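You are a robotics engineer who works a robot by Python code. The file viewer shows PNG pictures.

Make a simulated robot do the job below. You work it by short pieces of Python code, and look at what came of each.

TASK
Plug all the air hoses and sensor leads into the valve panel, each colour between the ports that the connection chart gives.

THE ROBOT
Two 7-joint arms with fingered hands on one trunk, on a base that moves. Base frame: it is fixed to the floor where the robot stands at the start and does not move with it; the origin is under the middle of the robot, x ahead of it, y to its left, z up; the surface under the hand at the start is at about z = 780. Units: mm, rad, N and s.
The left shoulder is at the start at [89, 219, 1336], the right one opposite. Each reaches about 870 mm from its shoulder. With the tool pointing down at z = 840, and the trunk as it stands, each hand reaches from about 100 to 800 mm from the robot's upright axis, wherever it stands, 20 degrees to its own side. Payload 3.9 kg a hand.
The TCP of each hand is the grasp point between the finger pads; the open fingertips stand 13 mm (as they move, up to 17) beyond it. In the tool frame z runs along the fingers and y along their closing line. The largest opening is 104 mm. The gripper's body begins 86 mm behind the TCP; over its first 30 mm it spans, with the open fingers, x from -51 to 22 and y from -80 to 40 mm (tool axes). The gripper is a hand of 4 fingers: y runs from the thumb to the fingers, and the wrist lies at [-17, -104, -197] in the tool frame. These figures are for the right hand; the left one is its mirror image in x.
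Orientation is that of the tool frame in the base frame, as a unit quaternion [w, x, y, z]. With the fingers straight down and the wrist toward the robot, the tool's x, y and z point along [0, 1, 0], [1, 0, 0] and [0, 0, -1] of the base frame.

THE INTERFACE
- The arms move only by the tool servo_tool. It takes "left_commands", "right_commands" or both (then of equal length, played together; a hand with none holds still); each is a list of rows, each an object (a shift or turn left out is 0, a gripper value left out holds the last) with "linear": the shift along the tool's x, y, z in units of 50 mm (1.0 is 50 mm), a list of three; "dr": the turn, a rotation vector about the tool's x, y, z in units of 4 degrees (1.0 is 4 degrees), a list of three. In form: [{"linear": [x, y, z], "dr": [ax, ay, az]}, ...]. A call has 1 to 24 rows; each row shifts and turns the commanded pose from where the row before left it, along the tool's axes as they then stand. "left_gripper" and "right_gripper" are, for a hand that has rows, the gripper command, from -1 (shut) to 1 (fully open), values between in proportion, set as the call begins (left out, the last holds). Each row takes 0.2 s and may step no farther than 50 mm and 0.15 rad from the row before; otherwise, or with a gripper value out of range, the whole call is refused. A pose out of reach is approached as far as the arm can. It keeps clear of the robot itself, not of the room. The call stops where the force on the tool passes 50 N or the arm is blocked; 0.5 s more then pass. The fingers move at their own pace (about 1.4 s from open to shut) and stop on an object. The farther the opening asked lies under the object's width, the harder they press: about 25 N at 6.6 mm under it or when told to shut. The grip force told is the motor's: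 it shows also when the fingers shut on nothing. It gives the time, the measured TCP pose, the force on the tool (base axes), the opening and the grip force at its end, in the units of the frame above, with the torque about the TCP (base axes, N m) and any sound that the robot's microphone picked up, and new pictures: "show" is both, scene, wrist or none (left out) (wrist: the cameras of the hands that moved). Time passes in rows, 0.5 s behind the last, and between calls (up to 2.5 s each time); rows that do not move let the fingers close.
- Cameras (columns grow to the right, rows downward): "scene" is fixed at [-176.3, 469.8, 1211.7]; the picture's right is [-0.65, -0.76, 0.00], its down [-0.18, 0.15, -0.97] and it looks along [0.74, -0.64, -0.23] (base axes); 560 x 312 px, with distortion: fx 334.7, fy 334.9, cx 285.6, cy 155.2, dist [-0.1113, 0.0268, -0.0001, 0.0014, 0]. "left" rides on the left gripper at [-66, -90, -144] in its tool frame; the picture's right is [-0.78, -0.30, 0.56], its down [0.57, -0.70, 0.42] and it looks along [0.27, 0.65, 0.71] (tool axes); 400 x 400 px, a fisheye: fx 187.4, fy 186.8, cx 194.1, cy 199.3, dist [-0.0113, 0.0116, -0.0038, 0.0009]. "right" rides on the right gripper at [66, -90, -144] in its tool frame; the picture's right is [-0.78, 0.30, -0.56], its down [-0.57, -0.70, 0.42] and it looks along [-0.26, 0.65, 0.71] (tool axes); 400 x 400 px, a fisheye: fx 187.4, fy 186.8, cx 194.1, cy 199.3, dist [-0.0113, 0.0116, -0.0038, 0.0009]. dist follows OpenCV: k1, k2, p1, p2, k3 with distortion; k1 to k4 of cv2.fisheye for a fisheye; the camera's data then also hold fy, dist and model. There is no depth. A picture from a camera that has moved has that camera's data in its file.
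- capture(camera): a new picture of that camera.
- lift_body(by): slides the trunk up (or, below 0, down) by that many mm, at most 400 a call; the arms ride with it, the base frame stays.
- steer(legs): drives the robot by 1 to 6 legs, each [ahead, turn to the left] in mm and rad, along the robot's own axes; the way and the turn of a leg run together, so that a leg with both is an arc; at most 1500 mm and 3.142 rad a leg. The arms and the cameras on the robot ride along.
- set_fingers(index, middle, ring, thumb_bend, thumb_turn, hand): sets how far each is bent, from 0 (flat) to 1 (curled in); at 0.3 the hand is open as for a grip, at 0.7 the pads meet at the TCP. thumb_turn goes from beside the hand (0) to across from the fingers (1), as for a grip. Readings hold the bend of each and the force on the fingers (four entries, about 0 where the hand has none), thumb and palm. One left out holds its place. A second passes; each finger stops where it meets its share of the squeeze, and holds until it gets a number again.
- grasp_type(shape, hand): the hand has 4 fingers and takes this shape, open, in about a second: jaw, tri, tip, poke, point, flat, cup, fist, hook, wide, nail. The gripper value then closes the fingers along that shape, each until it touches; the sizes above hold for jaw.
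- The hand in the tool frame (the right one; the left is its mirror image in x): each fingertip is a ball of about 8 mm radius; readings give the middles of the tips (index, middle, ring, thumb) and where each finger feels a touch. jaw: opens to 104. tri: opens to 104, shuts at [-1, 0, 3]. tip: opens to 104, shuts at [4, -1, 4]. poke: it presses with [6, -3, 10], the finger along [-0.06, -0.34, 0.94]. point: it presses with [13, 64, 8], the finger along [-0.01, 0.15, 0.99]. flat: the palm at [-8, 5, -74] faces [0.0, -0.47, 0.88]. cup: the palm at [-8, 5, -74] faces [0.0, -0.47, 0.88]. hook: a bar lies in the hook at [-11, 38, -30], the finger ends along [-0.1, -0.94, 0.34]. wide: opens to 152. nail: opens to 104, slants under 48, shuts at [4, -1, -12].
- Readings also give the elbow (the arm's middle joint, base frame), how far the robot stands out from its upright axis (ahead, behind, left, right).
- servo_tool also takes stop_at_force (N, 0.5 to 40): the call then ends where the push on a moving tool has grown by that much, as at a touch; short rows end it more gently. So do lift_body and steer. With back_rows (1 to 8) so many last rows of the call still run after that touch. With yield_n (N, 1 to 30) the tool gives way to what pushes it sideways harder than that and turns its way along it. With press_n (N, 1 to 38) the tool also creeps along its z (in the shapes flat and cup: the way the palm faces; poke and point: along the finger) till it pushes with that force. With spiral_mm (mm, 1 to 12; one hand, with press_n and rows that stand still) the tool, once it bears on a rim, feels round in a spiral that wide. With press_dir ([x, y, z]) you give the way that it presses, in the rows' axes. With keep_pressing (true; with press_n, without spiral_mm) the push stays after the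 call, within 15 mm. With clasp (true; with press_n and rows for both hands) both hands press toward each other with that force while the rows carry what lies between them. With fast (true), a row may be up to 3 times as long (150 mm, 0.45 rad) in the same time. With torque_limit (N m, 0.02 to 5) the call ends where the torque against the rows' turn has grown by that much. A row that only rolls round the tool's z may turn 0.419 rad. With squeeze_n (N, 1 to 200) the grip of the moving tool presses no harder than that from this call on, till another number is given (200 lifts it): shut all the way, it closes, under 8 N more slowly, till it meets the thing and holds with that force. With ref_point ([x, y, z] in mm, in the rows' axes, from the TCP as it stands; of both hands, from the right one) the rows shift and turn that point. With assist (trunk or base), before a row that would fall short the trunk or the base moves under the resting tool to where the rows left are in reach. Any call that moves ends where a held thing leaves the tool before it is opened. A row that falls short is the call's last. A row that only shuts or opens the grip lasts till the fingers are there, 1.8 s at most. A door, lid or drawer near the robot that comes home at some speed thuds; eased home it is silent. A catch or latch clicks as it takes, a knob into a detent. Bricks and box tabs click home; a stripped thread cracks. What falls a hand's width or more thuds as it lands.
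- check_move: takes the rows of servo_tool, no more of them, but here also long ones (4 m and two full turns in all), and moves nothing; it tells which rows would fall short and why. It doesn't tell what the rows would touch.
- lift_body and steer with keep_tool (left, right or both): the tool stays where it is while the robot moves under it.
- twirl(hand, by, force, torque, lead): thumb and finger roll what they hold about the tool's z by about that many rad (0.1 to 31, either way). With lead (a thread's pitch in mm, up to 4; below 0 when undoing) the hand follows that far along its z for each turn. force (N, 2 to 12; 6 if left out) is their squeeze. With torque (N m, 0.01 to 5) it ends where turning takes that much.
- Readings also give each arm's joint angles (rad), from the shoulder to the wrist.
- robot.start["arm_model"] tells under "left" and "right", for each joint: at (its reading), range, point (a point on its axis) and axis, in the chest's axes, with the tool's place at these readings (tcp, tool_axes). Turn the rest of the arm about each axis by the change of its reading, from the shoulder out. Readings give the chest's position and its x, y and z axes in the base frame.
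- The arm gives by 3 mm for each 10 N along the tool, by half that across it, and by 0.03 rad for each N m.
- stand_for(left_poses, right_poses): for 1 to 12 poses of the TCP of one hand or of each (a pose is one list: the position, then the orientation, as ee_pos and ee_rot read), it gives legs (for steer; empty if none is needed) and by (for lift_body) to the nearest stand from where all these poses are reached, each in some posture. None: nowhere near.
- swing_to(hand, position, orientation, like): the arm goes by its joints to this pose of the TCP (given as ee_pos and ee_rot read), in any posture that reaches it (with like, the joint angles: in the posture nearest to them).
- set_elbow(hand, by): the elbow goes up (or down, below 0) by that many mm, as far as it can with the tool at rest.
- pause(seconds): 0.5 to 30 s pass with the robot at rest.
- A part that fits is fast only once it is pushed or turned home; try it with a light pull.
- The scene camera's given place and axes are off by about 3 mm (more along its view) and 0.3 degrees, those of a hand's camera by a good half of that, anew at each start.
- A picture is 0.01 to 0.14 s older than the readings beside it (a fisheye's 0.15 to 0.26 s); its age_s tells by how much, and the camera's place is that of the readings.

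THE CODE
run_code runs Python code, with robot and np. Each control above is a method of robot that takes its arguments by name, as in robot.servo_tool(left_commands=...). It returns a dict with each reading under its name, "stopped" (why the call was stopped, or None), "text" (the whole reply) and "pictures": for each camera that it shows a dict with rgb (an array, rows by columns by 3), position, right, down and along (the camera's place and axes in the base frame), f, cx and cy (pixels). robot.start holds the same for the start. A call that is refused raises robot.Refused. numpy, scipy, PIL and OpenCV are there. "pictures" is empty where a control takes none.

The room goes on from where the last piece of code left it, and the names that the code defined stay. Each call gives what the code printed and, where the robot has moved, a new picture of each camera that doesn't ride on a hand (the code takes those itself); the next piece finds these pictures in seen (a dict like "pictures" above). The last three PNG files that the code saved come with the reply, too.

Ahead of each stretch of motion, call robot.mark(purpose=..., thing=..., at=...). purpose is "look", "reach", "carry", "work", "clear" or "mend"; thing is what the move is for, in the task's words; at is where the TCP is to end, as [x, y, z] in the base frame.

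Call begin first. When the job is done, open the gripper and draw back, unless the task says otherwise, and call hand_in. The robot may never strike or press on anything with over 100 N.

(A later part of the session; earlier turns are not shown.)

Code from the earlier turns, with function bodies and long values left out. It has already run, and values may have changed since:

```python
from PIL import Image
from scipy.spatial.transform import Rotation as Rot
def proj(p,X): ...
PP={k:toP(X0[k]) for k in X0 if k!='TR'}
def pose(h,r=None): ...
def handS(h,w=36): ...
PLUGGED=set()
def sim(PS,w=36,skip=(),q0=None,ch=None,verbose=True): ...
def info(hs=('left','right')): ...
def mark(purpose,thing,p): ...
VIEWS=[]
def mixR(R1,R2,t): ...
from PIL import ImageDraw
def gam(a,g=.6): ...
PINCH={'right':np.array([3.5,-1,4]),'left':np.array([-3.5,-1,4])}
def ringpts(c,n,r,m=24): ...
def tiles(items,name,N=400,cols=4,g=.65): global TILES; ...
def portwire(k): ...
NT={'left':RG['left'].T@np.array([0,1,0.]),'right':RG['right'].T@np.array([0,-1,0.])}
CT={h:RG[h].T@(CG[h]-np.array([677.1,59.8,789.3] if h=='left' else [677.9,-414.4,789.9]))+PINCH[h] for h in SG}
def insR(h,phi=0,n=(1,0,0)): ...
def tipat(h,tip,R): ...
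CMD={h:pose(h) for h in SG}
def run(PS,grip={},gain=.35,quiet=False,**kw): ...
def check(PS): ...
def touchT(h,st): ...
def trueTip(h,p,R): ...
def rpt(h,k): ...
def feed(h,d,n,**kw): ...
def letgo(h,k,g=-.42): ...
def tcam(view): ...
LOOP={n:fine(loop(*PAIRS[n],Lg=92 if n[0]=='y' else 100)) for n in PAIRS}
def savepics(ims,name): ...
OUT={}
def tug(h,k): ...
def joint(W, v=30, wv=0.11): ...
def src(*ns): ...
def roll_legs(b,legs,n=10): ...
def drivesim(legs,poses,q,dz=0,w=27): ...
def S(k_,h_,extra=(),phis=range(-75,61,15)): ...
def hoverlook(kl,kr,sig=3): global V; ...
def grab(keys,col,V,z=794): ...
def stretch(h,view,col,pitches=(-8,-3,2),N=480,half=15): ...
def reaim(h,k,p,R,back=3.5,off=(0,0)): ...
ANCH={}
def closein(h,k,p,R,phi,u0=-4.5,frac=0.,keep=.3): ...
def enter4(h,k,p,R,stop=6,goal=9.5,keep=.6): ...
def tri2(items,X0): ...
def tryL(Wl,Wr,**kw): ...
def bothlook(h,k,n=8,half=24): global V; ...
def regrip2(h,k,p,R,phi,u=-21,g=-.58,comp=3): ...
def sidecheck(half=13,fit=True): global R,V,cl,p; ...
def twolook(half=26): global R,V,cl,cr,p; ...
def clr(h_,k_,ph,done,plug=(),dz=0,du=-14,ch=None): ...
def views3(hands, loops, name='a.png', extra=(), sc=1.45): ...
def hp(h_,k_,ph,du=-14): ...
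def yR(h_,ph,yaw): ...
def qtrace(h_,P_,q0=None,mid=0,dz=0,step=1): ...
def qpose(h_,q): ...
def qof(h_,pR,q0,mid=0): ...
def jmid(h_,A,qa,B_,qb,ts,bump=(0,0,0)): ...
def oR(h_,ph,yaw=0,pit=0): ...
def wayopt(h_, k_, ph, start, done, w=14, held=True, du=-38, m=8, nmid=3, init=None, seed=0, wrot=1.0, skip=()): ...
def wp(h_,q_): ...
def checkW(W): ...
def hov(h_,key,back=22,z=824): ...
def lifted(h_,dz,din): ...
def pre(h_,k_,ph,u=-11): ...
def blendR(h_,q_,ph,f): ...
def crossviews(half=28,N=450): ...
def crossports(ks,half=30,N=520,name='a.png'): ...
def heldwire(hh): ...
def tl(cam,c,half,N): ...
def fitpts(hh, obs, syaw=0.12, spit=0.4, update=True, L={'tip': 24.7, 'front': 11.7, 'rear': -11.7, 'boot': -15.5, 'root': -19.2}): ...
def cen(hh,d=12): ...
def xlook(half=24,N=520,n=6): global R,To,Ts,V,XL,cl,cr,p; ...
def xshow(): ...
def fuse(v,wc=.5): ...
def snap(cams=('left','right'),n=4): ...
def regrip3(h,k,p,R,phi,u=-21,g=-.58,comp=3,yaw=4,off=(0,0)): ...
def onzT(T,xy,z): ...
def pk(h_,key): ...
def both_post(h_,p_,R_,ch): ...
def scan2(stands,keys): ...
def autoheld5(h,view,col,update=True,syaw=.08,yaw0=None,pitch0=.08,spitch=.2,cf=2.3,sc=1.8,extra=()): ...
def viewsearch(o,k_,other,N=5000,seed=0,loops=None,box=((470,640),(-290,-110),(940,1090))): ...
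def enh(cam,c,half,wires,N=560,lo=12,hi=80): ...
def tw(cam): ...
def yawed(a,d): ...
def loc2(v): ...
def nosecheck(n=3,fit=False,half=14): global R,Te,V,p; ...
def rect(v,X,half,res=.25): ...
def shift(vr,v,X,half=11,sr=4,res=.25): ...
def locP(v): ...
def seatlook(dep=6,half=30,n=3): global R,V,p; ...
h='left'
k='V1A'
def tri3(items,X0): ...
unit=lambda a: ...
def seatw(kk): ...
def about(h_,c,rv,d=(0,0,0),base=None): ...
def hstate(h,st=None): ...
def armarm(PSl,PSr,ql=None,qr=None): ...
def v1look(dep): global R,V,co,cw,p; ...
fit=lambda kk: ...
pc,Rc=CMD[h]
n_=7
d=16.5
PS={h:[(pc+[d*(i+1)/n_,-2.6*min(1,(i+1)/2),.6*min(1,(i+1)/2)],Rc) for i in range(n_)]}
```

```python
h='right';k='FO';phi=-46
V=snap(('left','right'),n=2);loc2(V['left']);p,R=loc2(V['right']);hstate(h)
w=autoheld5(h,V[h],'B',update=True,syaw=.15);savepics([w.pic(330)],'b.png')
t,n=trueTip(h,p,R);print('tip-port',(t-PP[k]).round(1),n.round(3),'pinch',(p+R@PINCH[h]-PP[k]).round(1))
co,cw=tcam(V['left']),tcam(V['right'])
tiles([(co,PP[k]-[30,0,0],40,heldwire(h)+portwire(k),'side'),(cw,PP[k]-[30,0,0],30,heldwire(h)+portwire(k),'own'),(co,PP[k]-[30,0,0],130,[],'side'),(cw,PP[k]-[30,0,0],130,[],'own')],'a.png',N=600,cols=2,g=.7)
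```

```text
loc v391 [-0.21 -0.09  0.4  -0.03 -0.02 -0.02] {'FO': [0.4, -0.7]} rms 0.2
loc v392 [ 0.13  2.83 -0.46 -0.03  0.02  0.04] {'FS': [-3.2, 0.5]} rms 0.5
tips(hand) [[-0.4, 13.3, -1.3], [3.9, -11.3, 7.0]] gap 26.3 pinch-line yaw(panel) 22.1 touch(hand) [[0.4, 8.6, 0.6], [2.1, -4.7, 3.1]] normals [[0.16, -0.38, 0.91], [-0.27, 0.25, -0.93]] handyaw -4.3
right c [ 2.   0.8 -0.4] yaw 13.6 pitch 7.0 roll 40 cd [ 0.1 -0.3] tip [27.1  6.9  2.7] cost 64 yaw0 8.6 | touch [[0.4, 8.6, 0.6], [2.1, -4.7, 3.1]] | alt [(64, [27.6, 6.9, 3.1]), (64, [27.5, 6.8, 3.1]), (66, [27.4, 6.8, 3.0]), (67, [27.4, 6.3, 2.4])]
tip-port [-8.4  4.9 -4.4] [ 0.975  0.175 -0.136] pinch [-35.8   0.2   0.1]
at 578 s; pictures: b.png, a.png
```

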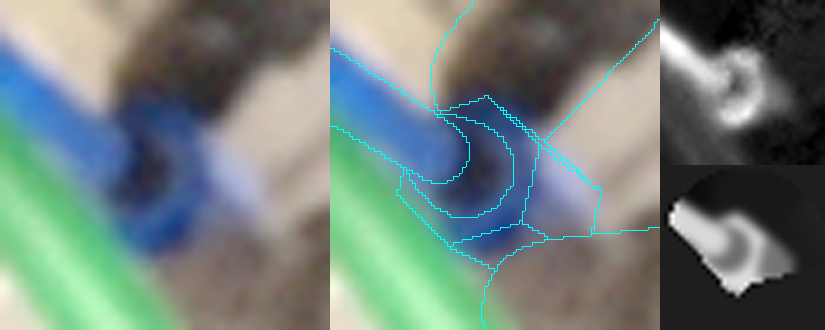

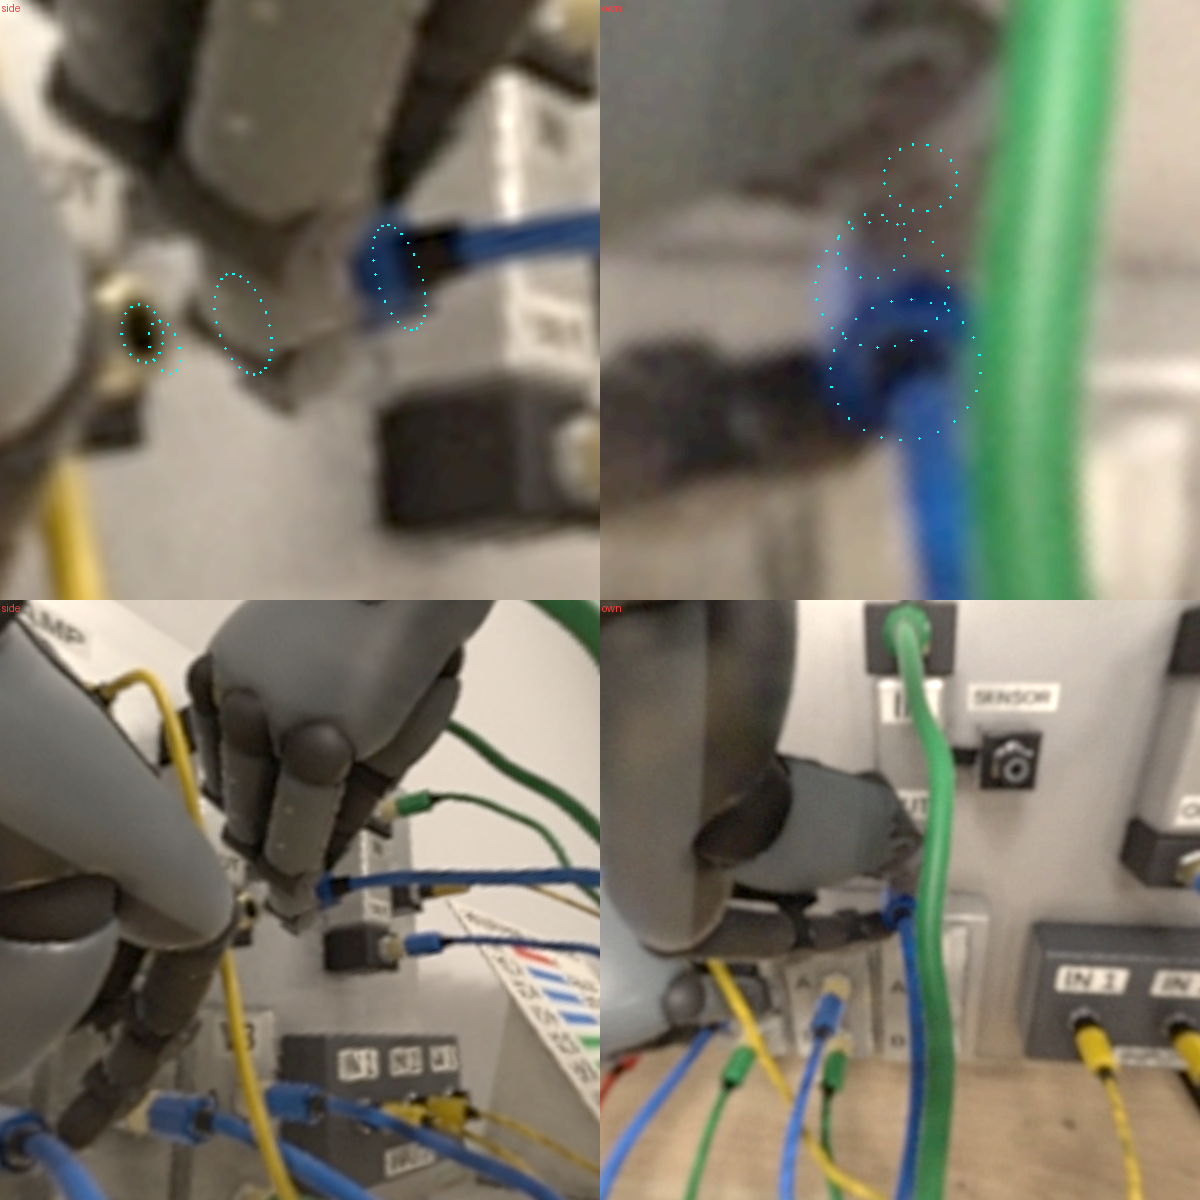

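```python
print('cam',(co['position']-PP[k]).round(),(cw['position']-PP[k]).round())
old=[i for i in range(356,391) if VIEWS[i]['cam']=='left']
axl=[np.array([PP[k]-[x,0,0]]) for x in range(0,70,5)]
axl=[np.vstack(axl)]
tiles([(co,PP[k]-[8,0,0],16,[],'now'),(co,PP[k]-[25,0,0],36,axl,'now'),(tcam(VIEWS[389]),PP[k]-[25,0,0],36,[],'389'),(tcam(VIEWS[387]),PP[k]-[25,0,0],36,[],'387'),(tcam(VIEWS[367]),PP[k]-[25,0,0],36,[],'367'),(tcam(VIEWS[359]),PP[k]-[25,0,0],36,[],'359')],'a.png',N=480,cols=3,g=.8)
```

```text
cam [-180.  174.  -58.] [-196.  -13.   88.]
at 578 s; pictures: a.png
```

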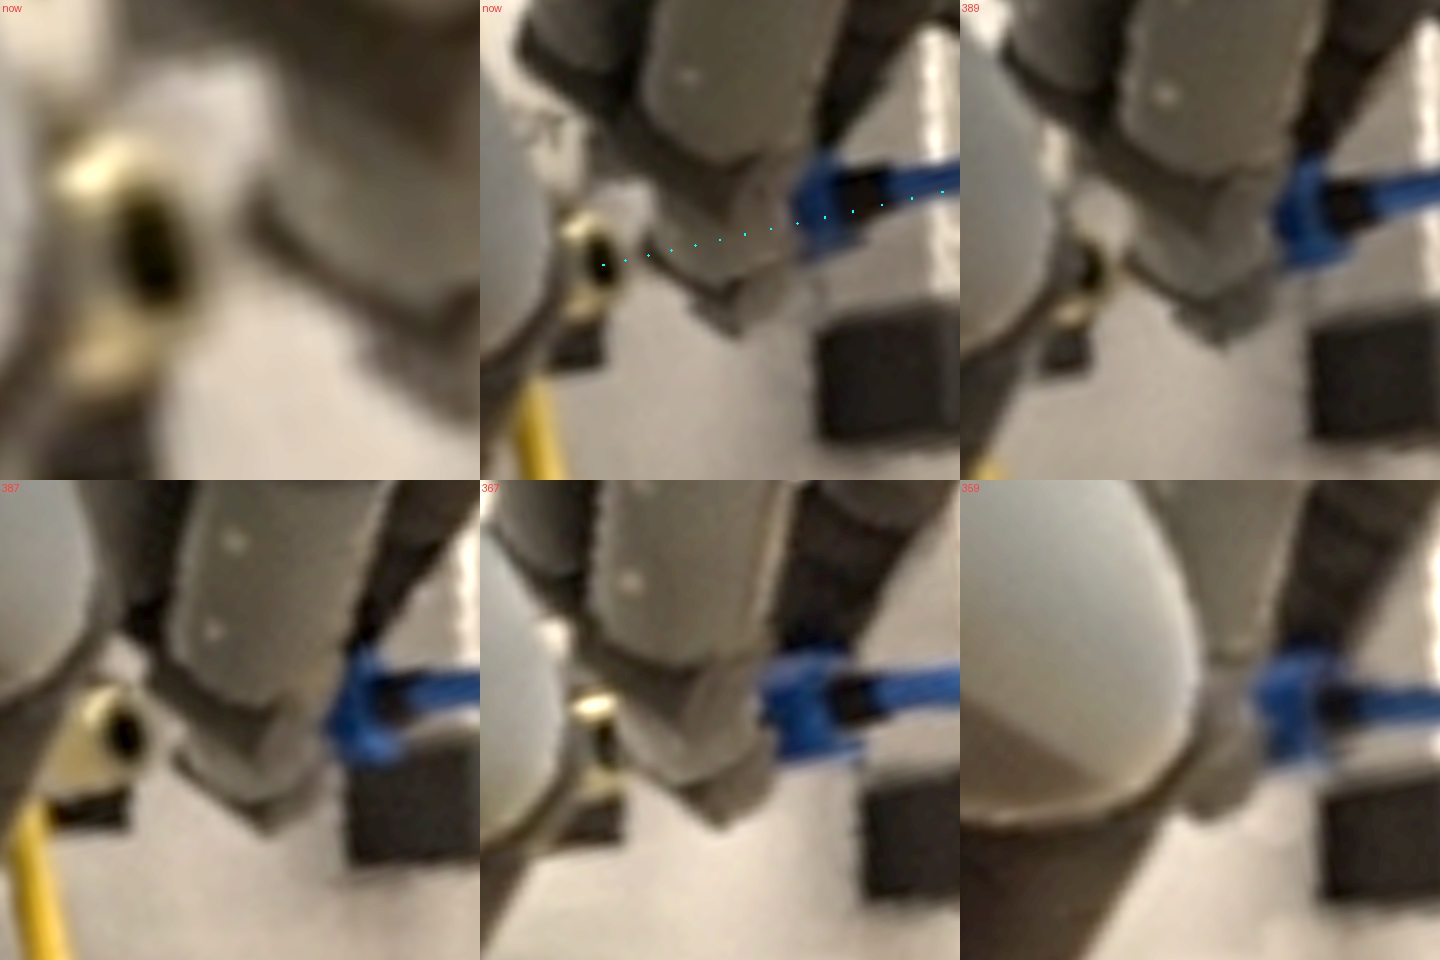

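```python
Cs=PP[k]+[-52,0,2]
tiles([(co,Cs,20,[],'side'),(cw,PP[k]+[-40,0,1],18,[],'own')],'a.png',N=700,cols=2,g=.6)
Ts=tl(co,Cs,20,700);To=tl(cw,PP[k]+[-40,0,1],18,700)
```

```text
at 578 s; pictures: a.png
```

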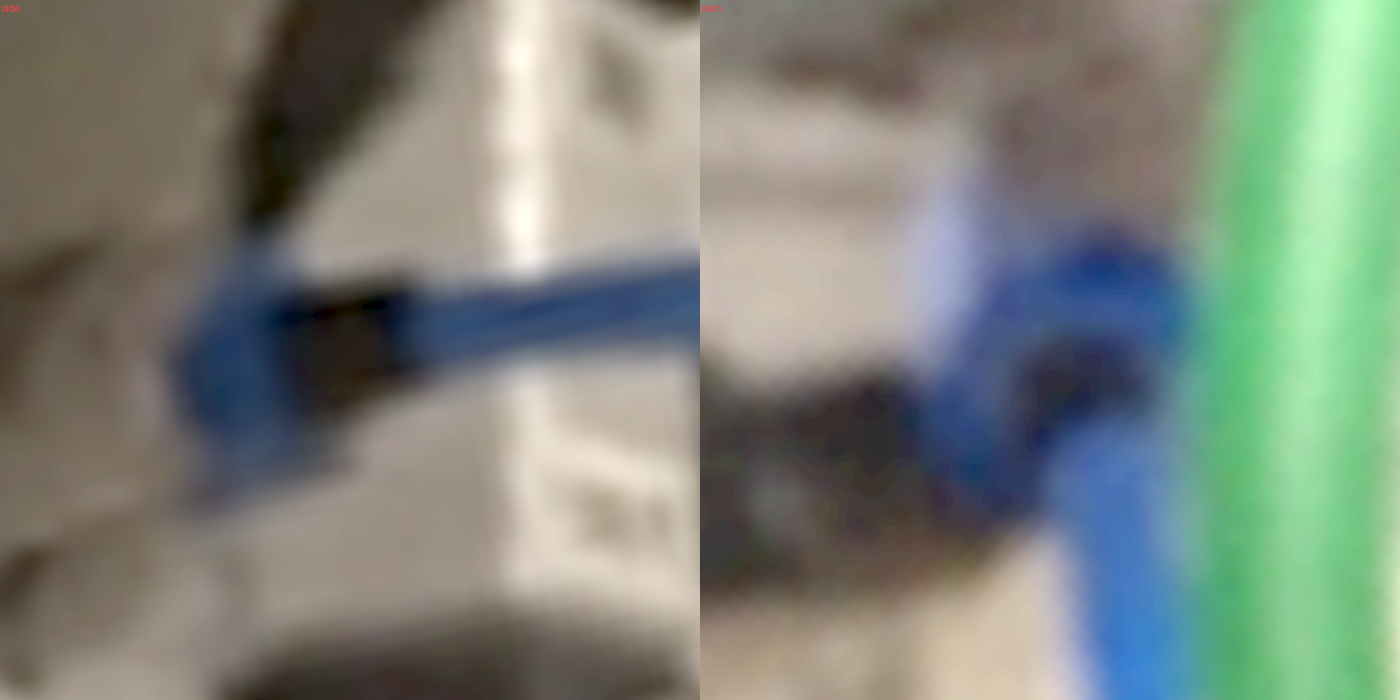

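```python
for nm,a,b in (('rear',(302,354),(385,385)),('root',(425,331),(408,472))):
    X,rs=tri3([(Ts,a),(To,b)],PP[k]-[45,0,0]);print(nm,(X-PP[k]).round(1),rs)
t=touchT(h,V[h]['st']);print('touch',((p+t@R.T)-PP[k]).round(1).tolist())
ex=[(Ts,(302,354),-11.7,.5),(Ts,(425,331),-19.2,.4),(Ts,(560,309),-28,.5)]
w=autoheld5(h,V[h],'B',update=True,syaw=.15,extra=ex);savepics([w.pic(330)],'b.png')
t,n=trueTip(h,p,R);print('tip-port',(t-PP[k]).round(1),n.round(3),'pinch',(p+R@PINCH[h]-PP[k]).round(1))
c_=p+R@CT[h];axl=[np.array([c_+n*x for x in range(-45,27,3)])]
tiles([(co,PP[k]+[-35,0,0],36,heldwire(h)+axl,'side'),(cw,PP[k]+[-35,0,1],22,heldwire(h)+axl,'own')],'a.png',N=700,cols=2,g=.6)
```

```text
rear [-46.9  -2.3   3. ] [ 0.09 -0.05  0.07  0.02]
root [-54.9  -3.8   3.1] [ 0.39 -0.22  0.32  0.1 ]
touch [[-35.2, 6.6, -5.7], [-33.5, -1.0, 5.5]]
right c [-0.3 -0.2  0.5] yaw 14.3 pitch 8.3 roll -24 cd [ 0.3 -0.4] tip [24.6  6.1  4.2] cost 74 yaw0 8.6 | touch [[0.4, 8.6, 0.6], [2.1, -4.7, 3.1]] | alt [(75, [24.7, 6.0, 4.2]), (75, [24.8, 5.7, 3.7]), (76, [24.7, 5.8, 4.3]), (77, [24.8, 5.5, 3.8])]
tip-port [-10.8   5.6  -2.7] [ 0.972  0.198 -0.129] pinch [-35.8   0.2   0.1]
at 578 s; pictures: b.png, a.png
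```

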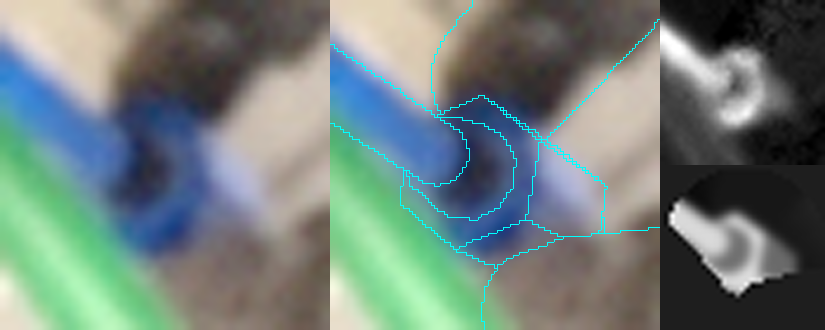

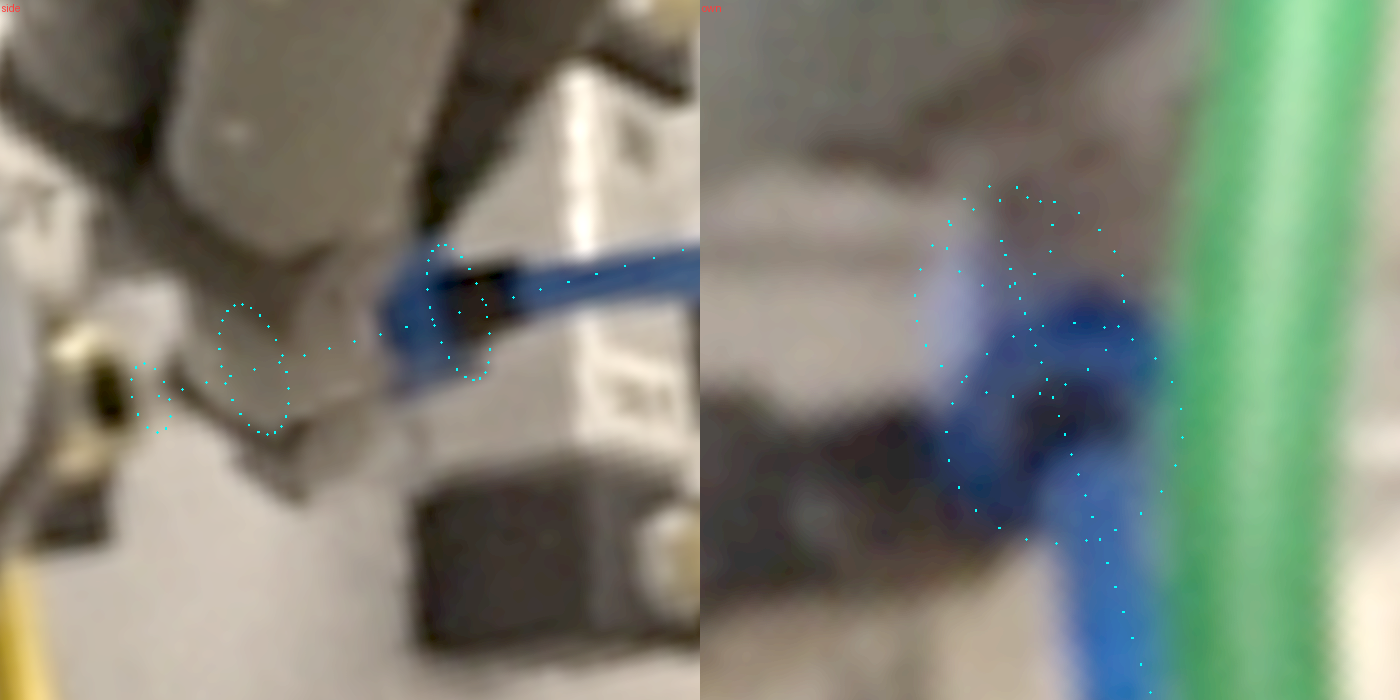

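```python
v2=snap(('left',),n=7)['left'];loc2(v2);c2=tcam(v2);hstate(h,v2['st'])
# an earlier side view of an air plug's nose for comparison
cand=[]
for vid in range(280,350):
    v=VIEWS[vid]
    for kk in ('CO','V3A','FI'):
        c_=tcam(v);d=PP[kk]-c_['position'];D=np.linalg.norm(d)
        o='left' if v['cam']=='right' else 'right';st=v['st']
        if D<260 and d[0]/D<.8 and st[o+'_grip_force']>5: cand.append((vid,kk,round(D)))
print(cand)
its=[(c2,PP[k]-[9,0,0],15,[],'now'),(c2,PP[k]-[9,0,0],15,heldwire(h)+portwire(k),'now')]
for vid,kk,D in cand[1:12:3]: its.append((tcam(VIEWS[vid]),PP[kk]-[9,0,0],15,portwire(kk),'%d %s'%(vid,kk)))
tiles(its,'a.png',N=450,cols=3,g=1.1)
```

```text
loc v393 [-0.22 -0.1   0.41 -0.03 -0.02 -0.02] {'FO': [0.4, -0.7]} rms 0.2
tips(hand) [[-0.4, 13.3, -1.3], [3.9, -11.3, 7.0]] gap 26.3 pinch-line yaw(panel) 22.1 touch(hand) [[0.4, 8.6, 0.6], [2.1, -4.7, 3.1]] normals [[0.16, -0.38, 0.91], [-0.27, 0.25, -0.93]] handyaw -4.3
[(308, 'FI', 238), (310, 'FI', 238), (312, 'FI', 241), (314, 'FI', 242), (316, 'FI', 235), (318, 'FI', 238)]
at 578 s; pictures: a.png
```

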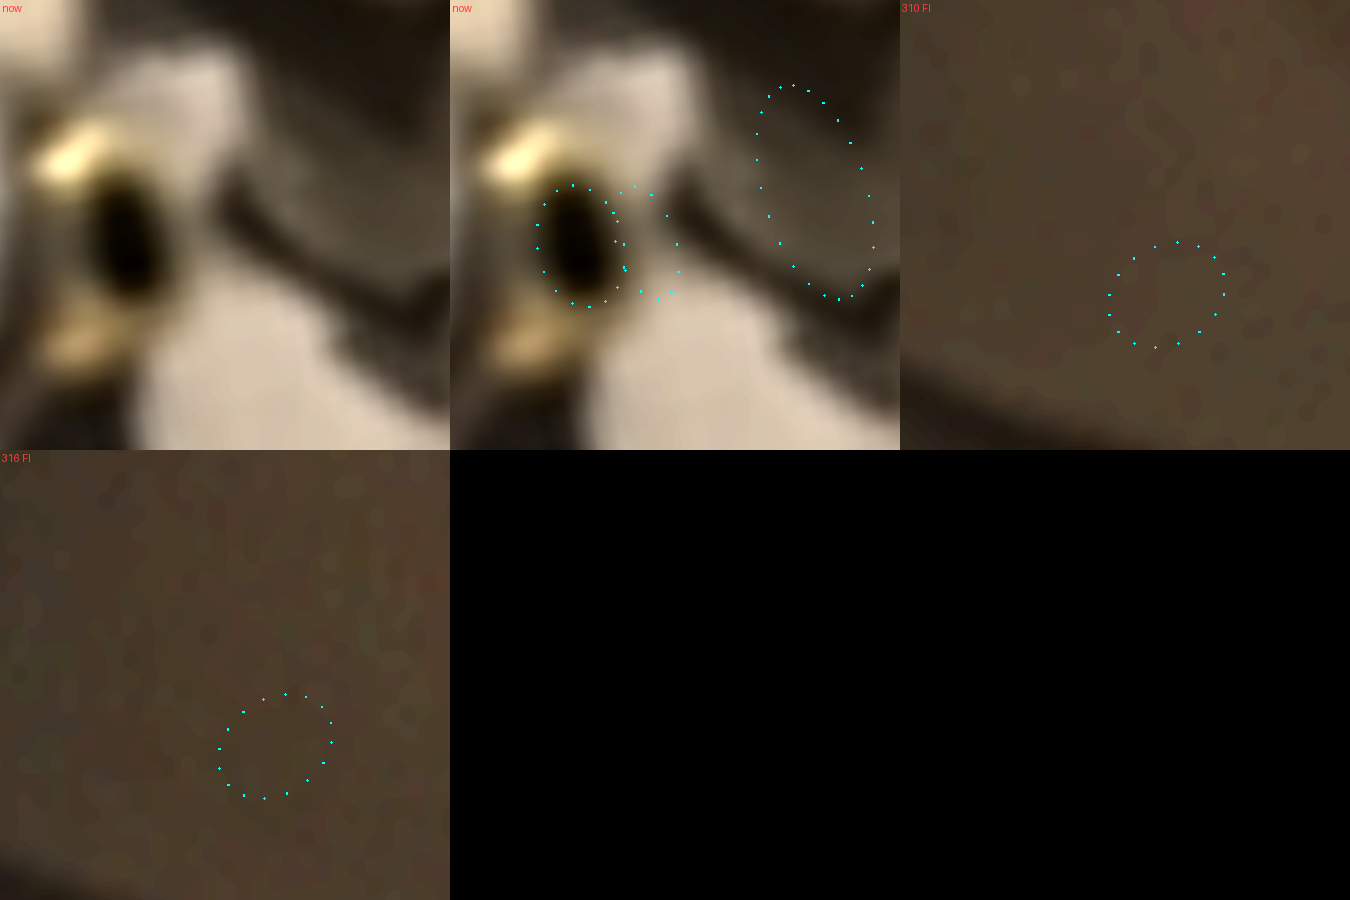

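```python
c_=p+R@CT[h];n_=R@NT[h];rear=c_-11.7*n_;n2=unit([1,np.tan(np.radians(11)),np.tan(np.radians(-6.8))]);NT[h]=R.T@n2;CT[h]=R.T@(rear+11.7*n2-p)
print((trueTip(h,p,R)[0]-PP[k]).round(1))
CMD['left']=pose('left')
for ph in (-46,-40,-52):
    R2=insR(h,ph);a,b=tipat(h,PP[k]+[-4.5,0,0],R2)
    Wl=[wp('left',[697,-66,905,13,3,0]),wp('left',[650,-58,910,12,0,0]),wp('left',[590,-48,903,11,0,0])]
    pc,Rc=CMD[h];Re=Rc@R.T;tg=(pc+(a-p),Re@b)
    def midp(t): 
        Rm=mixR(R,R2,t);tp=trueTip(h,p,R)[0]*(1-t)+(PP[k]+[-4.5,0,0])*t;aa,bb=tipat(h,tp,Rm);return (pc+(aa-p),Re@bb)
    PS=joint({'left':Wl,'right':[midp(.02),midp(.35),tg]},v=22,wv=.08)
    print(ph,'turn',np.degrees(Rot.from_matrix(R2@R.T).as_rotvec()).round(1));sim(PS,w=16,skip=('FO','V1A'))
    print('in port:');sim({h:[(tg[0]+[20,0,0],tg[1])]},w=16,skip=('FO',))
check(PS)
```

```text
[-10.6   5.3  -2.2]
-46 turn [ -0.5  -6.8 -10.9]
left n 7 ikerr 0 margin (np.float64(0.66), 6, 4) q [ 0.24  1.03 -0.65  1.85  2.   -0.26 -1.86] [('~yC', (-12.7, 1, 9)), ('~bC', (1.3, 1, 17)), ('~gC', (2.9, 5, 29)), ('CO', (6.3, 1, 32))]
right n 7 ikerr 0 margin (np.float64(0.5), 6, 2) q [ 0.93  0.1  -1.12  1.21  0.05 -1.4  -0.33] [('~yC', (5.1, 6, 29)), ('CS', (9.0, 6, 38)), ('~gF', (9.8, 0, 18)), ('Fcyl', (32.7, 6, 0))]
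arm-arm (22, 2)
in port:
right n 1 ikerr 0 margin (np.float64(0.48), 0, 2) q [ 0.97  0.08 -1.1   1.12  0.07 -1.34 -0.35] [('CS', (-2.9, 0, 39)), ('~yC', (3.1, 0, 39)), ('Fcyl', (12.7, 0, 0)), ('~gF', (21.5, 0, 48))]
arm-arm (16, 0)
-40 turn [  5.5  -6.2 -11.3]
left n 7 ikerr 0 margin (np.float64(0.66), 6, 4) q [ 0.24  1.03 -0.65  1.85  2.   -0.26 -1.86] [('~yC', (-12.7, 1, 9)), ('~bC', (1.3, 1, 17)), ('~gC', (2.9, 5, 29)), ('CO', (6.3, 1, 32))]
right n 7 ikerr 0 margin (np.float64(0.54), 6, 2) q [ 0.89  0.14 -1.08  1.29  0.03 -1.35 -0.3 ] [('~gF', (9.7, 0, 18)), ('~yC', (10.4, 6, 29)), ('CS', (14.3, 6, 38)), ('Fcyl', (32.7, 6, 0))]
arm-arm (23, 2)
in port:
right n 1 ikerr 0 margin (np.float64(0.52), 0, 2) q [ 0.93  0.12 -1.06  1.2   0.06 -1.3  -0.31] [('CS', (6.3, 0, 39)), ('~yC', (9.7, 0, 29)), ('Fcyl', (12.7, 0, 0)), ('~gF', (13.9, 0, 48))]
arm-arm (23, 0)
-52 turn [ -6.5  -7.3 -10.6]
left n 7 ikerr 0 margin (np.float64(0.66), 6, 4) q [ 0.24  1.03 -0.65  1.85  2.   -0.26 -1.86] [('~yC', (-12.7, 1, 9)), ('~bC', (1.3, 1, 17)), ('~gC', (2.9, 5, 29)), ('CO', (6.3, 1, 32))]
right n 7 ikerr 0 margin (np.float64(0.46), 6, 2) q [ 0.98  0.06 -1.16  1.13  0.06 -1.44 -0.37] [('~yC', (-2.7, 6, 39)), ('CS', (6.4, 6, 38)), ('~gF', (9.8, 0, 18)), ('~gC', (31.0, 6, 48))]
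arm-arm (21, 2)
in port:
right n 1 ikerr 0 margin (np.float64(0.44), 0, 2) q [ 1.01  0.04 -1.14  1.03  0.08 -1.38 -0.39] [('CS', (-9.5, 0, 39)), ('~yC', (-4.8, 0, 40)), ('Fcyl', (12.7, 0, 0)), ('Csens', (20.2, 0, 37))]
arm-arm (10, 0)
check: every row is in reach
at 578 s; pictures: scene
```

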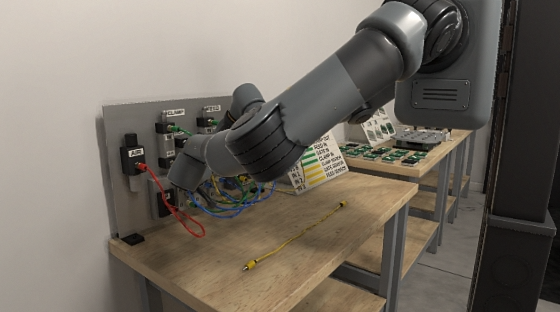

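```python
phi=-39;R2=insR(h,phi)
def midp(t):
    pc,Rc=CMD[h];Re=Rc@R.T;Rm=mixR(R,R2,t);tp=trueTip(h,p,R)[0]*(1-t)+(PP[k]+[-5,0,0])*t;aa,bb=tipat(h,tp,Rm);return (pc+(aa-p),Re@bb)
def softclr(hh,P_,loops,w=24):
    s=handS(hh,w);out={}
    for n in loops:
        best=(99,)
        for i,(p_,R_) in enumerate(P_):
            X=s[:,:3]@R_.T+p_;d=np.linalg.norm(LOOP[n][:,None]-X[None],axis=2)-s[None,:,3]-3;a,b=np.unravel_index(d.argmin(),d.shape)
            if d.min()<best[0]: best=(round(d.min()),i,int(b),'at%d'%(a*440/(len(d)-1)))
        if best[0]<15: out[n]=best
    return out
print(LOOP['bF'][::len(LOOP['bF'])//10].round().tolist())
Wl=[wp('left',[697,-66,904,13,3,0]),wp('left',[650,-60,910,12,0,0]),wp('left',[590,-50,906,11,0,0])]
PS=joint({'left':Wl,'right':[midp(.02),midp(.35),midp(1)]},v=22,wv=.08)
sim(PS,w=16,skip=('FO','V1A'));print(softclr('left',PS['left'],list(LOOP)));check(PS)
print('err',(pose(h)[0]-CMD[h][0]).round(1))
v=V['left'];im=Image.fromarray(gam(v['rgb'].astype(float),.8)).resize((800,800),Image.LANCZOS);d=ImageDraw.Draw(im)
v_=V['right'];im2=Image.fromarray(gam(v_['rgb'].astype(float),.8)).resize((800,800),Image.LANCZOS);d2=ImageDraw.Draw(im2)
for vv,dd in ((v,d),(v_,d2)):
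    for x,y in proj(tcam(vv),LOOP['bF'])*2+.5: dd.ellipse([x-1.5,y-1.5,x+1.5,y+1.5],fill=(255,0,255))
Image.fromarray(np.hstack([np.array(im),np.array(im2)])).save('a.png')
```

```text
[[682.0, -68.0, 891.0], [644.0, -68.0, 881.0], [605.0, -68.0, 874.0], [566.0, -71.0, 872.0], [529.0, -83.0, 869.0], [501.0, -112.0, 864.0], [511.0, -137.0, 890.0], [540.0, -148.0, 915.0], [575.0, -152.0, 932.0], [610.0, -159.0, 949.0], [645.0, -166.0, 965.0], [682.0, -171.0, 978.0]]
left n 7 ikerr 0 margin (np.float64(0.65), 6, 4) q [ 0.25  1.04 -0.66  1.86  2.   -0.25 -1.84] [('~yC', (-13.0, 1, 9)), ('~gC', (-0.1, 5, 29)), ('~bC', (1.8, 1, 17)), ('CO', (7.0, 1, 32))]
right n 7 ikerr 0 margin (np.float64(0.55), 6, 2) q [ 0.88  0.15 -1.07  1.3   0.03 -1.35 -0.29] [('~gF', (9.7, 0, 18)), ('~yC', (11.5, 6, 29)), ('CS', (15.5, 6, 38)), ('Fcyl', (33.2, 6, 0))]
arm-arm (22, 2)
{'yC': (-13, 1, 9, 'at70'), 'gC': (0, 5, 29, 'at105'), 'bF': (11, 0, 11, 'at0'), 'bC': (1, 1, 17, 'at50')}
check: every row is in reach
err [ 2.9 -3.1 -1.2]
at 578 s; pictures: scene, a.png
```

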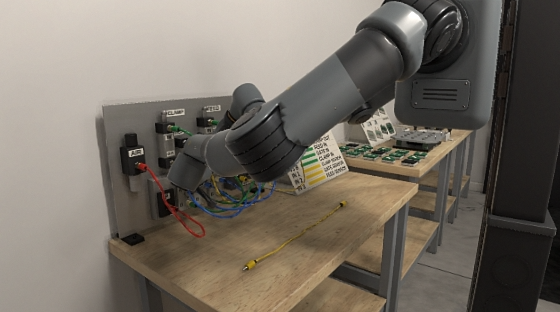

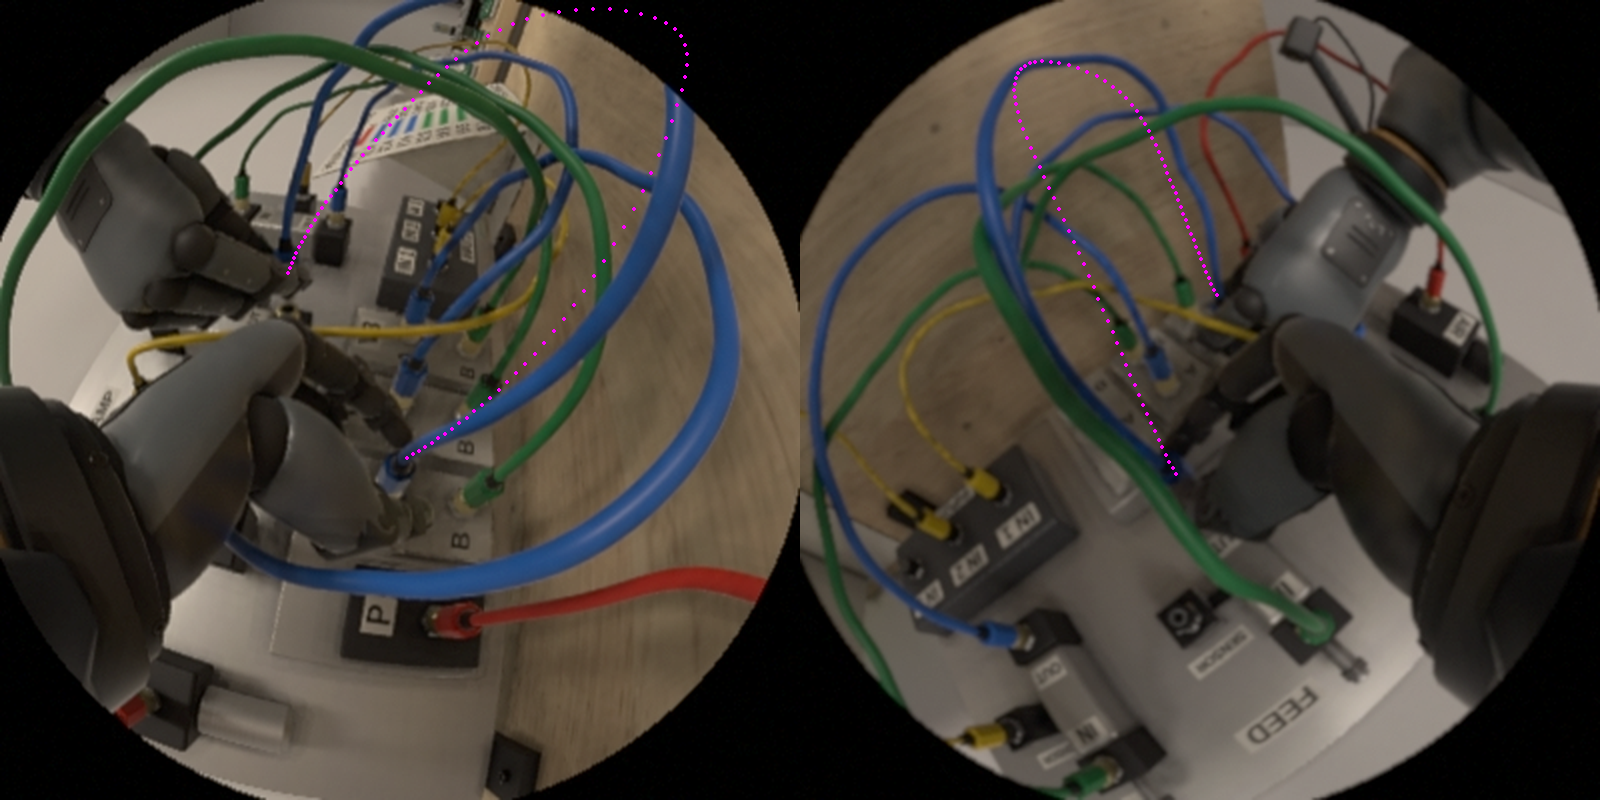

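```python
e=(pose(h)[0]-CMD[h][0])*.6
def midp(t):
    pc,Rc=CMD[h];Re=Rc@R.T;Rm=mixR(R,R2,t);tp=trueTip(h,p,R)[0]*(1-t)+(PP[k]+[-5.5,0,0])*t;aa,bb=tipat(h,tp,Rm);return (pc+(aa-p)+e*t,Re@bb)
PS=joint({'left':Wl,'right':[midp(.02),midp(.35),midp(1)]},v=22,wv=.08)
mark('carry','blue hose plug to FEED OUT',PS[h][-1][0])
r=run(PS,gain=0);info();hstate(h)
def folook(fit=True,n=3,**kw):
    global V,p,R,co,cw,Ts,To
    V=snap(('left','right'),n=n);loc2(V['left']);p,R=loc2(V['right']);co,cw=tcam(V['left']),tcam(V['right'])
    if fit: w=autoheld5(h,V[h],'B',update=False,**kw);savepics([w.pic(300)],'b.png')
    t,n_=trueTip(h,p,R);print('tip-port',(t-PP[k]).round(1),n_.round(3),'pinch',(p+R@PINCH[h]-PP[k]).round(1),'err',(pose(h)[0]-CMD[h][0]).round(1))
    c_=p+R@CT[h];axl=[np.array([c_+n_*x for x in range(-45,27,3)])]
    Ts=tl(co,c_-12*n_,24,500);To=tl(cw,c_-4*n_,18,500)
    tiles([(co,c_-12*n_,24,[],'side'),(cw,c_-4*n_,18,[],'own'),(co,c_,36,heldwire(h)+axl+portwire(k),'side'),(cw,c_-4*n_,18,heldwire(h)+portwire(k),'own')],'a.png',N=500,cols=2,g=.6)
folook(syaw=.15,pitch0=.14)
```

```text
left end err [-1.4 -0.9  0.7] [-0.28 -0.23 -0.55]
right end err [ 1.3 -1.1 -1.7] [-0.08 -0.14 -0.15]
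left pinch [588.6 -51.  906.7] F [ 0.4 -0.7  0.8] w 26.8 gf 0.1 tips [-9.3, 19.3, 4.3] [-0.2, -20.9, 2.5] ff [0.0, 0.0, 0.1, 0.1, 0.1, 0.0] q [ 0.24  1.04 -0.65  1.86  2.02 -0.26 -1.87]
right pinch [ 681.9 -174.5  976.4] F [-0.4  0.1  0.2] w 8.2 gf 11.6 tips [8.3, 11.6, 4.5] [-6.4, -10.1, 1.8] ff [10.6, 0.1, 0.0, 0.0, 10.5, 0.0] q [ 0.88  0.15 -1.06  1.3   0.03 -1.34 -0.3 ]
tips(hand) [[-0.4, 13.3, -1.3], [3.9, -11.3, 7.0]] gap 26.3 pinch-line yaw(panel) -1.8 touch(hand) [[-0.1, 9.3, 1.0], [2.9, -5.5, 3.6]] normals [[-0.08, -0.36, 0.93], [-0.02, 0.39, -0.92]] handyaw -15.6
loc v394 [0. 0. 0. 0. 0. 0.] {} rms 0.0
loc v395 [ 0.21  1.1  -0.37 -0.02  0.02  0.03] {'FS': [-1.4, 0.4]} rms 0.4
right c [ 2.4  0.9 -0.5] yaw 14.1 pitch 6.6 roll 11 cd [ 0.4 -1.2] tip [27.5  7.1  2.4] cost 78 yaw0 8.6 | touch [[-0.1, 9.3, 1.0], [2.9, -5.5, 3.6]] | alt [(78, [27.0, 7.0, 2.5]), (78, [26.8, 7.2, 2.4]), (78, [27.5, 7.0, 2.2]), (83, [27.8, 7.1, 1.9])]
tip-port [-5.2 -2.  -0.7] [ 1.    -0.     0.006] pinch [-30.9  -2.1  -1.5] err [ 1.3 -1.1 -1.7]
at 581 s; pictures: scene, b.png, a.png
```

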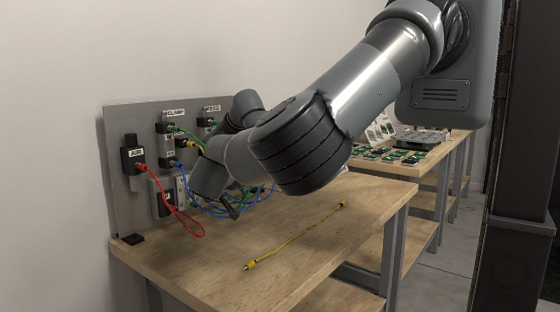

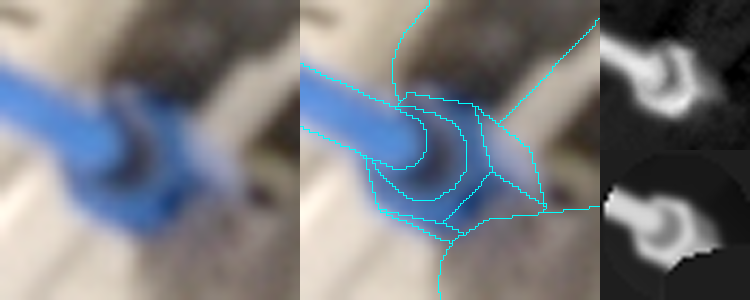

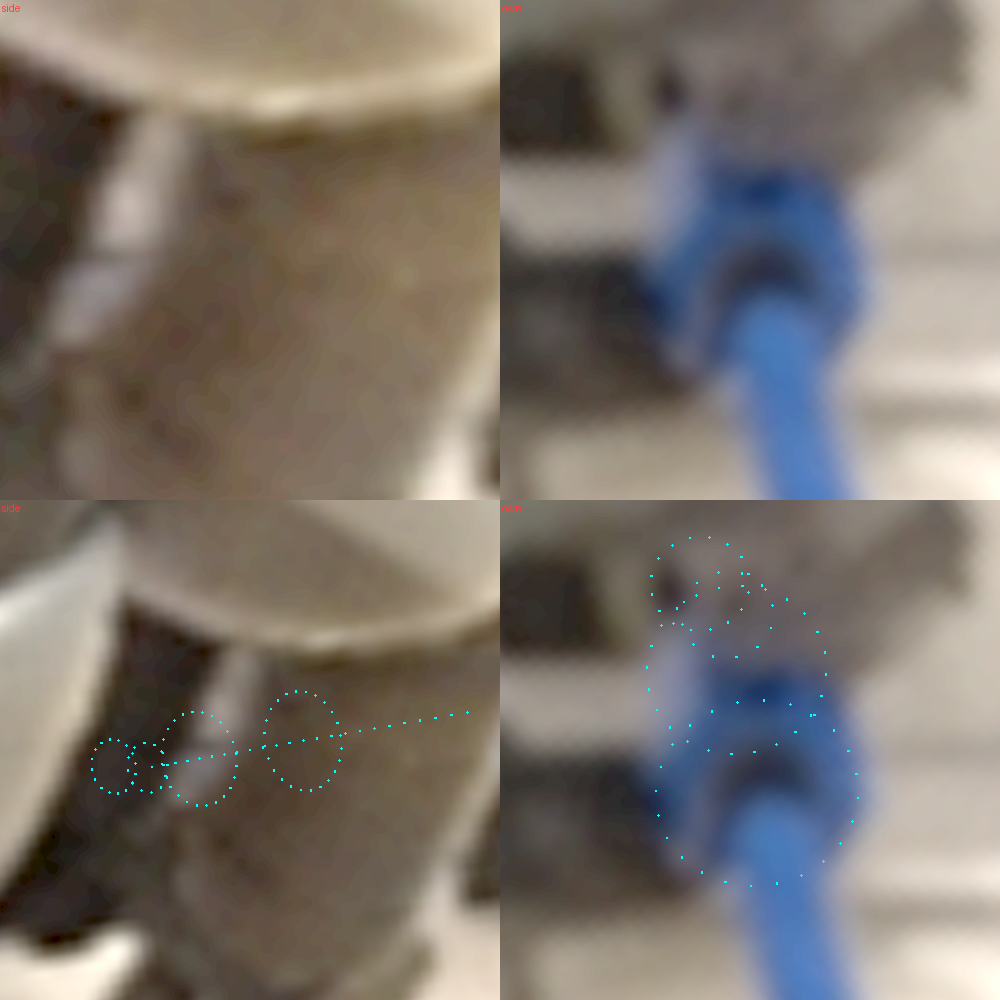

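```python
CT[h]=CT[h]+R.T@np.array([0,-.3,-.6])
mark('work','blue hose plug into FEED OUT',pose(h)[0]+[18,2,1])
r=feed(h,[3.6,2.0,1.0],3,stop_at_force=3);rpt(h,k)
v=snap((h,),n=2)[h];p,R=loc2(v);V[h]=v;t,n_=trueTip(h,p,R);print('tip-port',(t-PP[k]).round(1),n_.round(3),'err',(pose(h)[0]-CMD[h][0]).round(1))
cw=tcam(v);tiles([(cw,PP[k]-[18,0,0],18,[],'own'),(cw,PP[k]-[18,0,0],18,heldwire(h)+portwire(k),'own')],'a.png',N=500,cols=2,g=.6)
```

```text
right tip-port (reading) [-2.5 -1.3  1.1] n [1.    0.001 0.006] F [ 0.  -0.8  0.5] T [-0.04 -0.01  0.  ] gf 11.3 ff [10.7, 0.0, 0.0, 0.0, 10.6, 0.0] touch [[4.9, 7.6, 2.8], None, None, [-2.6, -4.9, 3.0]]
loc v396 [0. 0. 0. 0. 0. 0.] {} rms 0.0
tip-port [-2.4 -1.3  0.9] [1.    0.    0.005] err [ 0.5 -1.  -0.7]
at 582 s; pictures: scene, a.png
```

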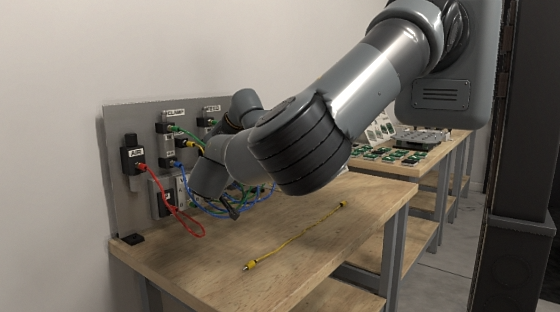

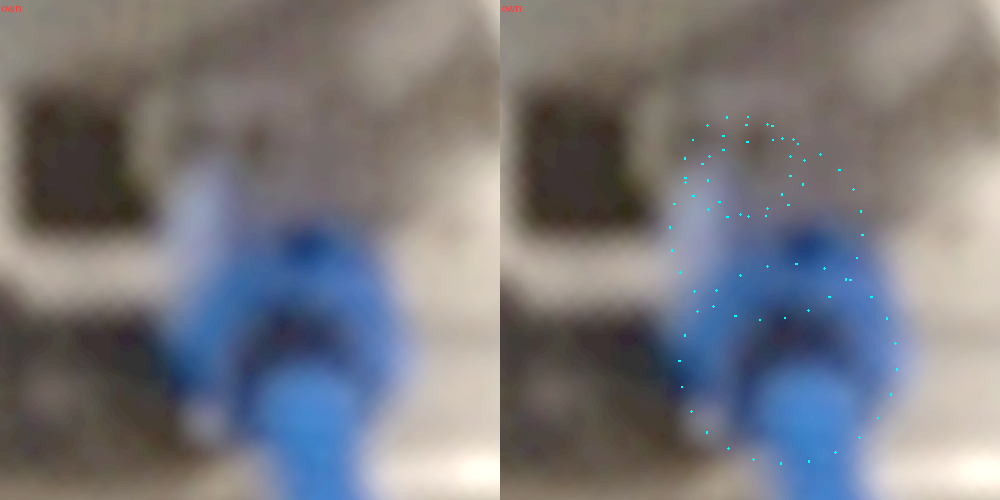

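```python
r=feed(h,[9,.1,-.3],5,stop_at_force=4.5);rpt(h,k);hstate(h)
def ownlook(half=18,dep=None):
    global p,R,cw
    v=snap((h,),n=2)[h];p,R=loc2(v);V[h]=v;t,n_=trueTip(h,p,R);print('tip-port',(t-PP[k]).round(1),n_.round(3),'pinch',(p+R@PINCH[h]-PP[k]).round(1),'err',(pose(h)[0]-CMD[h][0]).round(1))
    dep=(t-PP[k])[0]-1.3 if dep is None else dep;ax=[ringpts(PP[k]+[x+dep,0,0],[1,0,0],r_) for x,r_ in ((-13,7),(-36.4,7),(-44,3.5))]+portwire(k)
    cw=tcam(v);tiles([(cw,PP[k]-[18,0,0],half,ax,'axis'),(cw,PP[k]-[18,0,0],half,heldwire(h),'held'),(cw,PP[k]-[18,0,0],70,[],'own')],'a.png',N=480,cols=3,g=.6)
ownlook()
```

```text
>> stopped in row 5 (right hand): the force on the tool changed by as much as was asked; the commanded pose now lies on the row's line, as far along as the tool got
right tip-port (reading) [ 4.4 -1.7  0.6] n [ 1.    -0.004  0.002] F [-2.1 -1.2  1.7] T [-0.02 -0.04 -0.04] gf 21.6 ff [17.4, 0.0, 0.1, 0.0, 19.0, 0.0] touch [[4.8, 6.0, 3.6], None, None, [-3.2, -5.0, 2.9]]
tips(hand) [[-1.3, 12.0, -1.1], [4.8, -11.8, 7.8]] gap 26.1 pinch-line yaw(panel) 6.3 touch(hand) [[0.4, 7.0, 0.7], [3.4, -5.6, 4.9]] normals [[0.13, -0.55, 0.83], [-0.04, 0.47, -0.88]] handyaw -15.8
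loc v397 [0. 0. 0. 0. 0. 0.] {} rms 0.0
tip-port [ 4.3 -1.7  0.5] [ 1.    -0.004  0.002] pinch [-21.4  -1.4   0.4] err [0. 0. 0.]
at 584 s; pictures: scene, a.png
```

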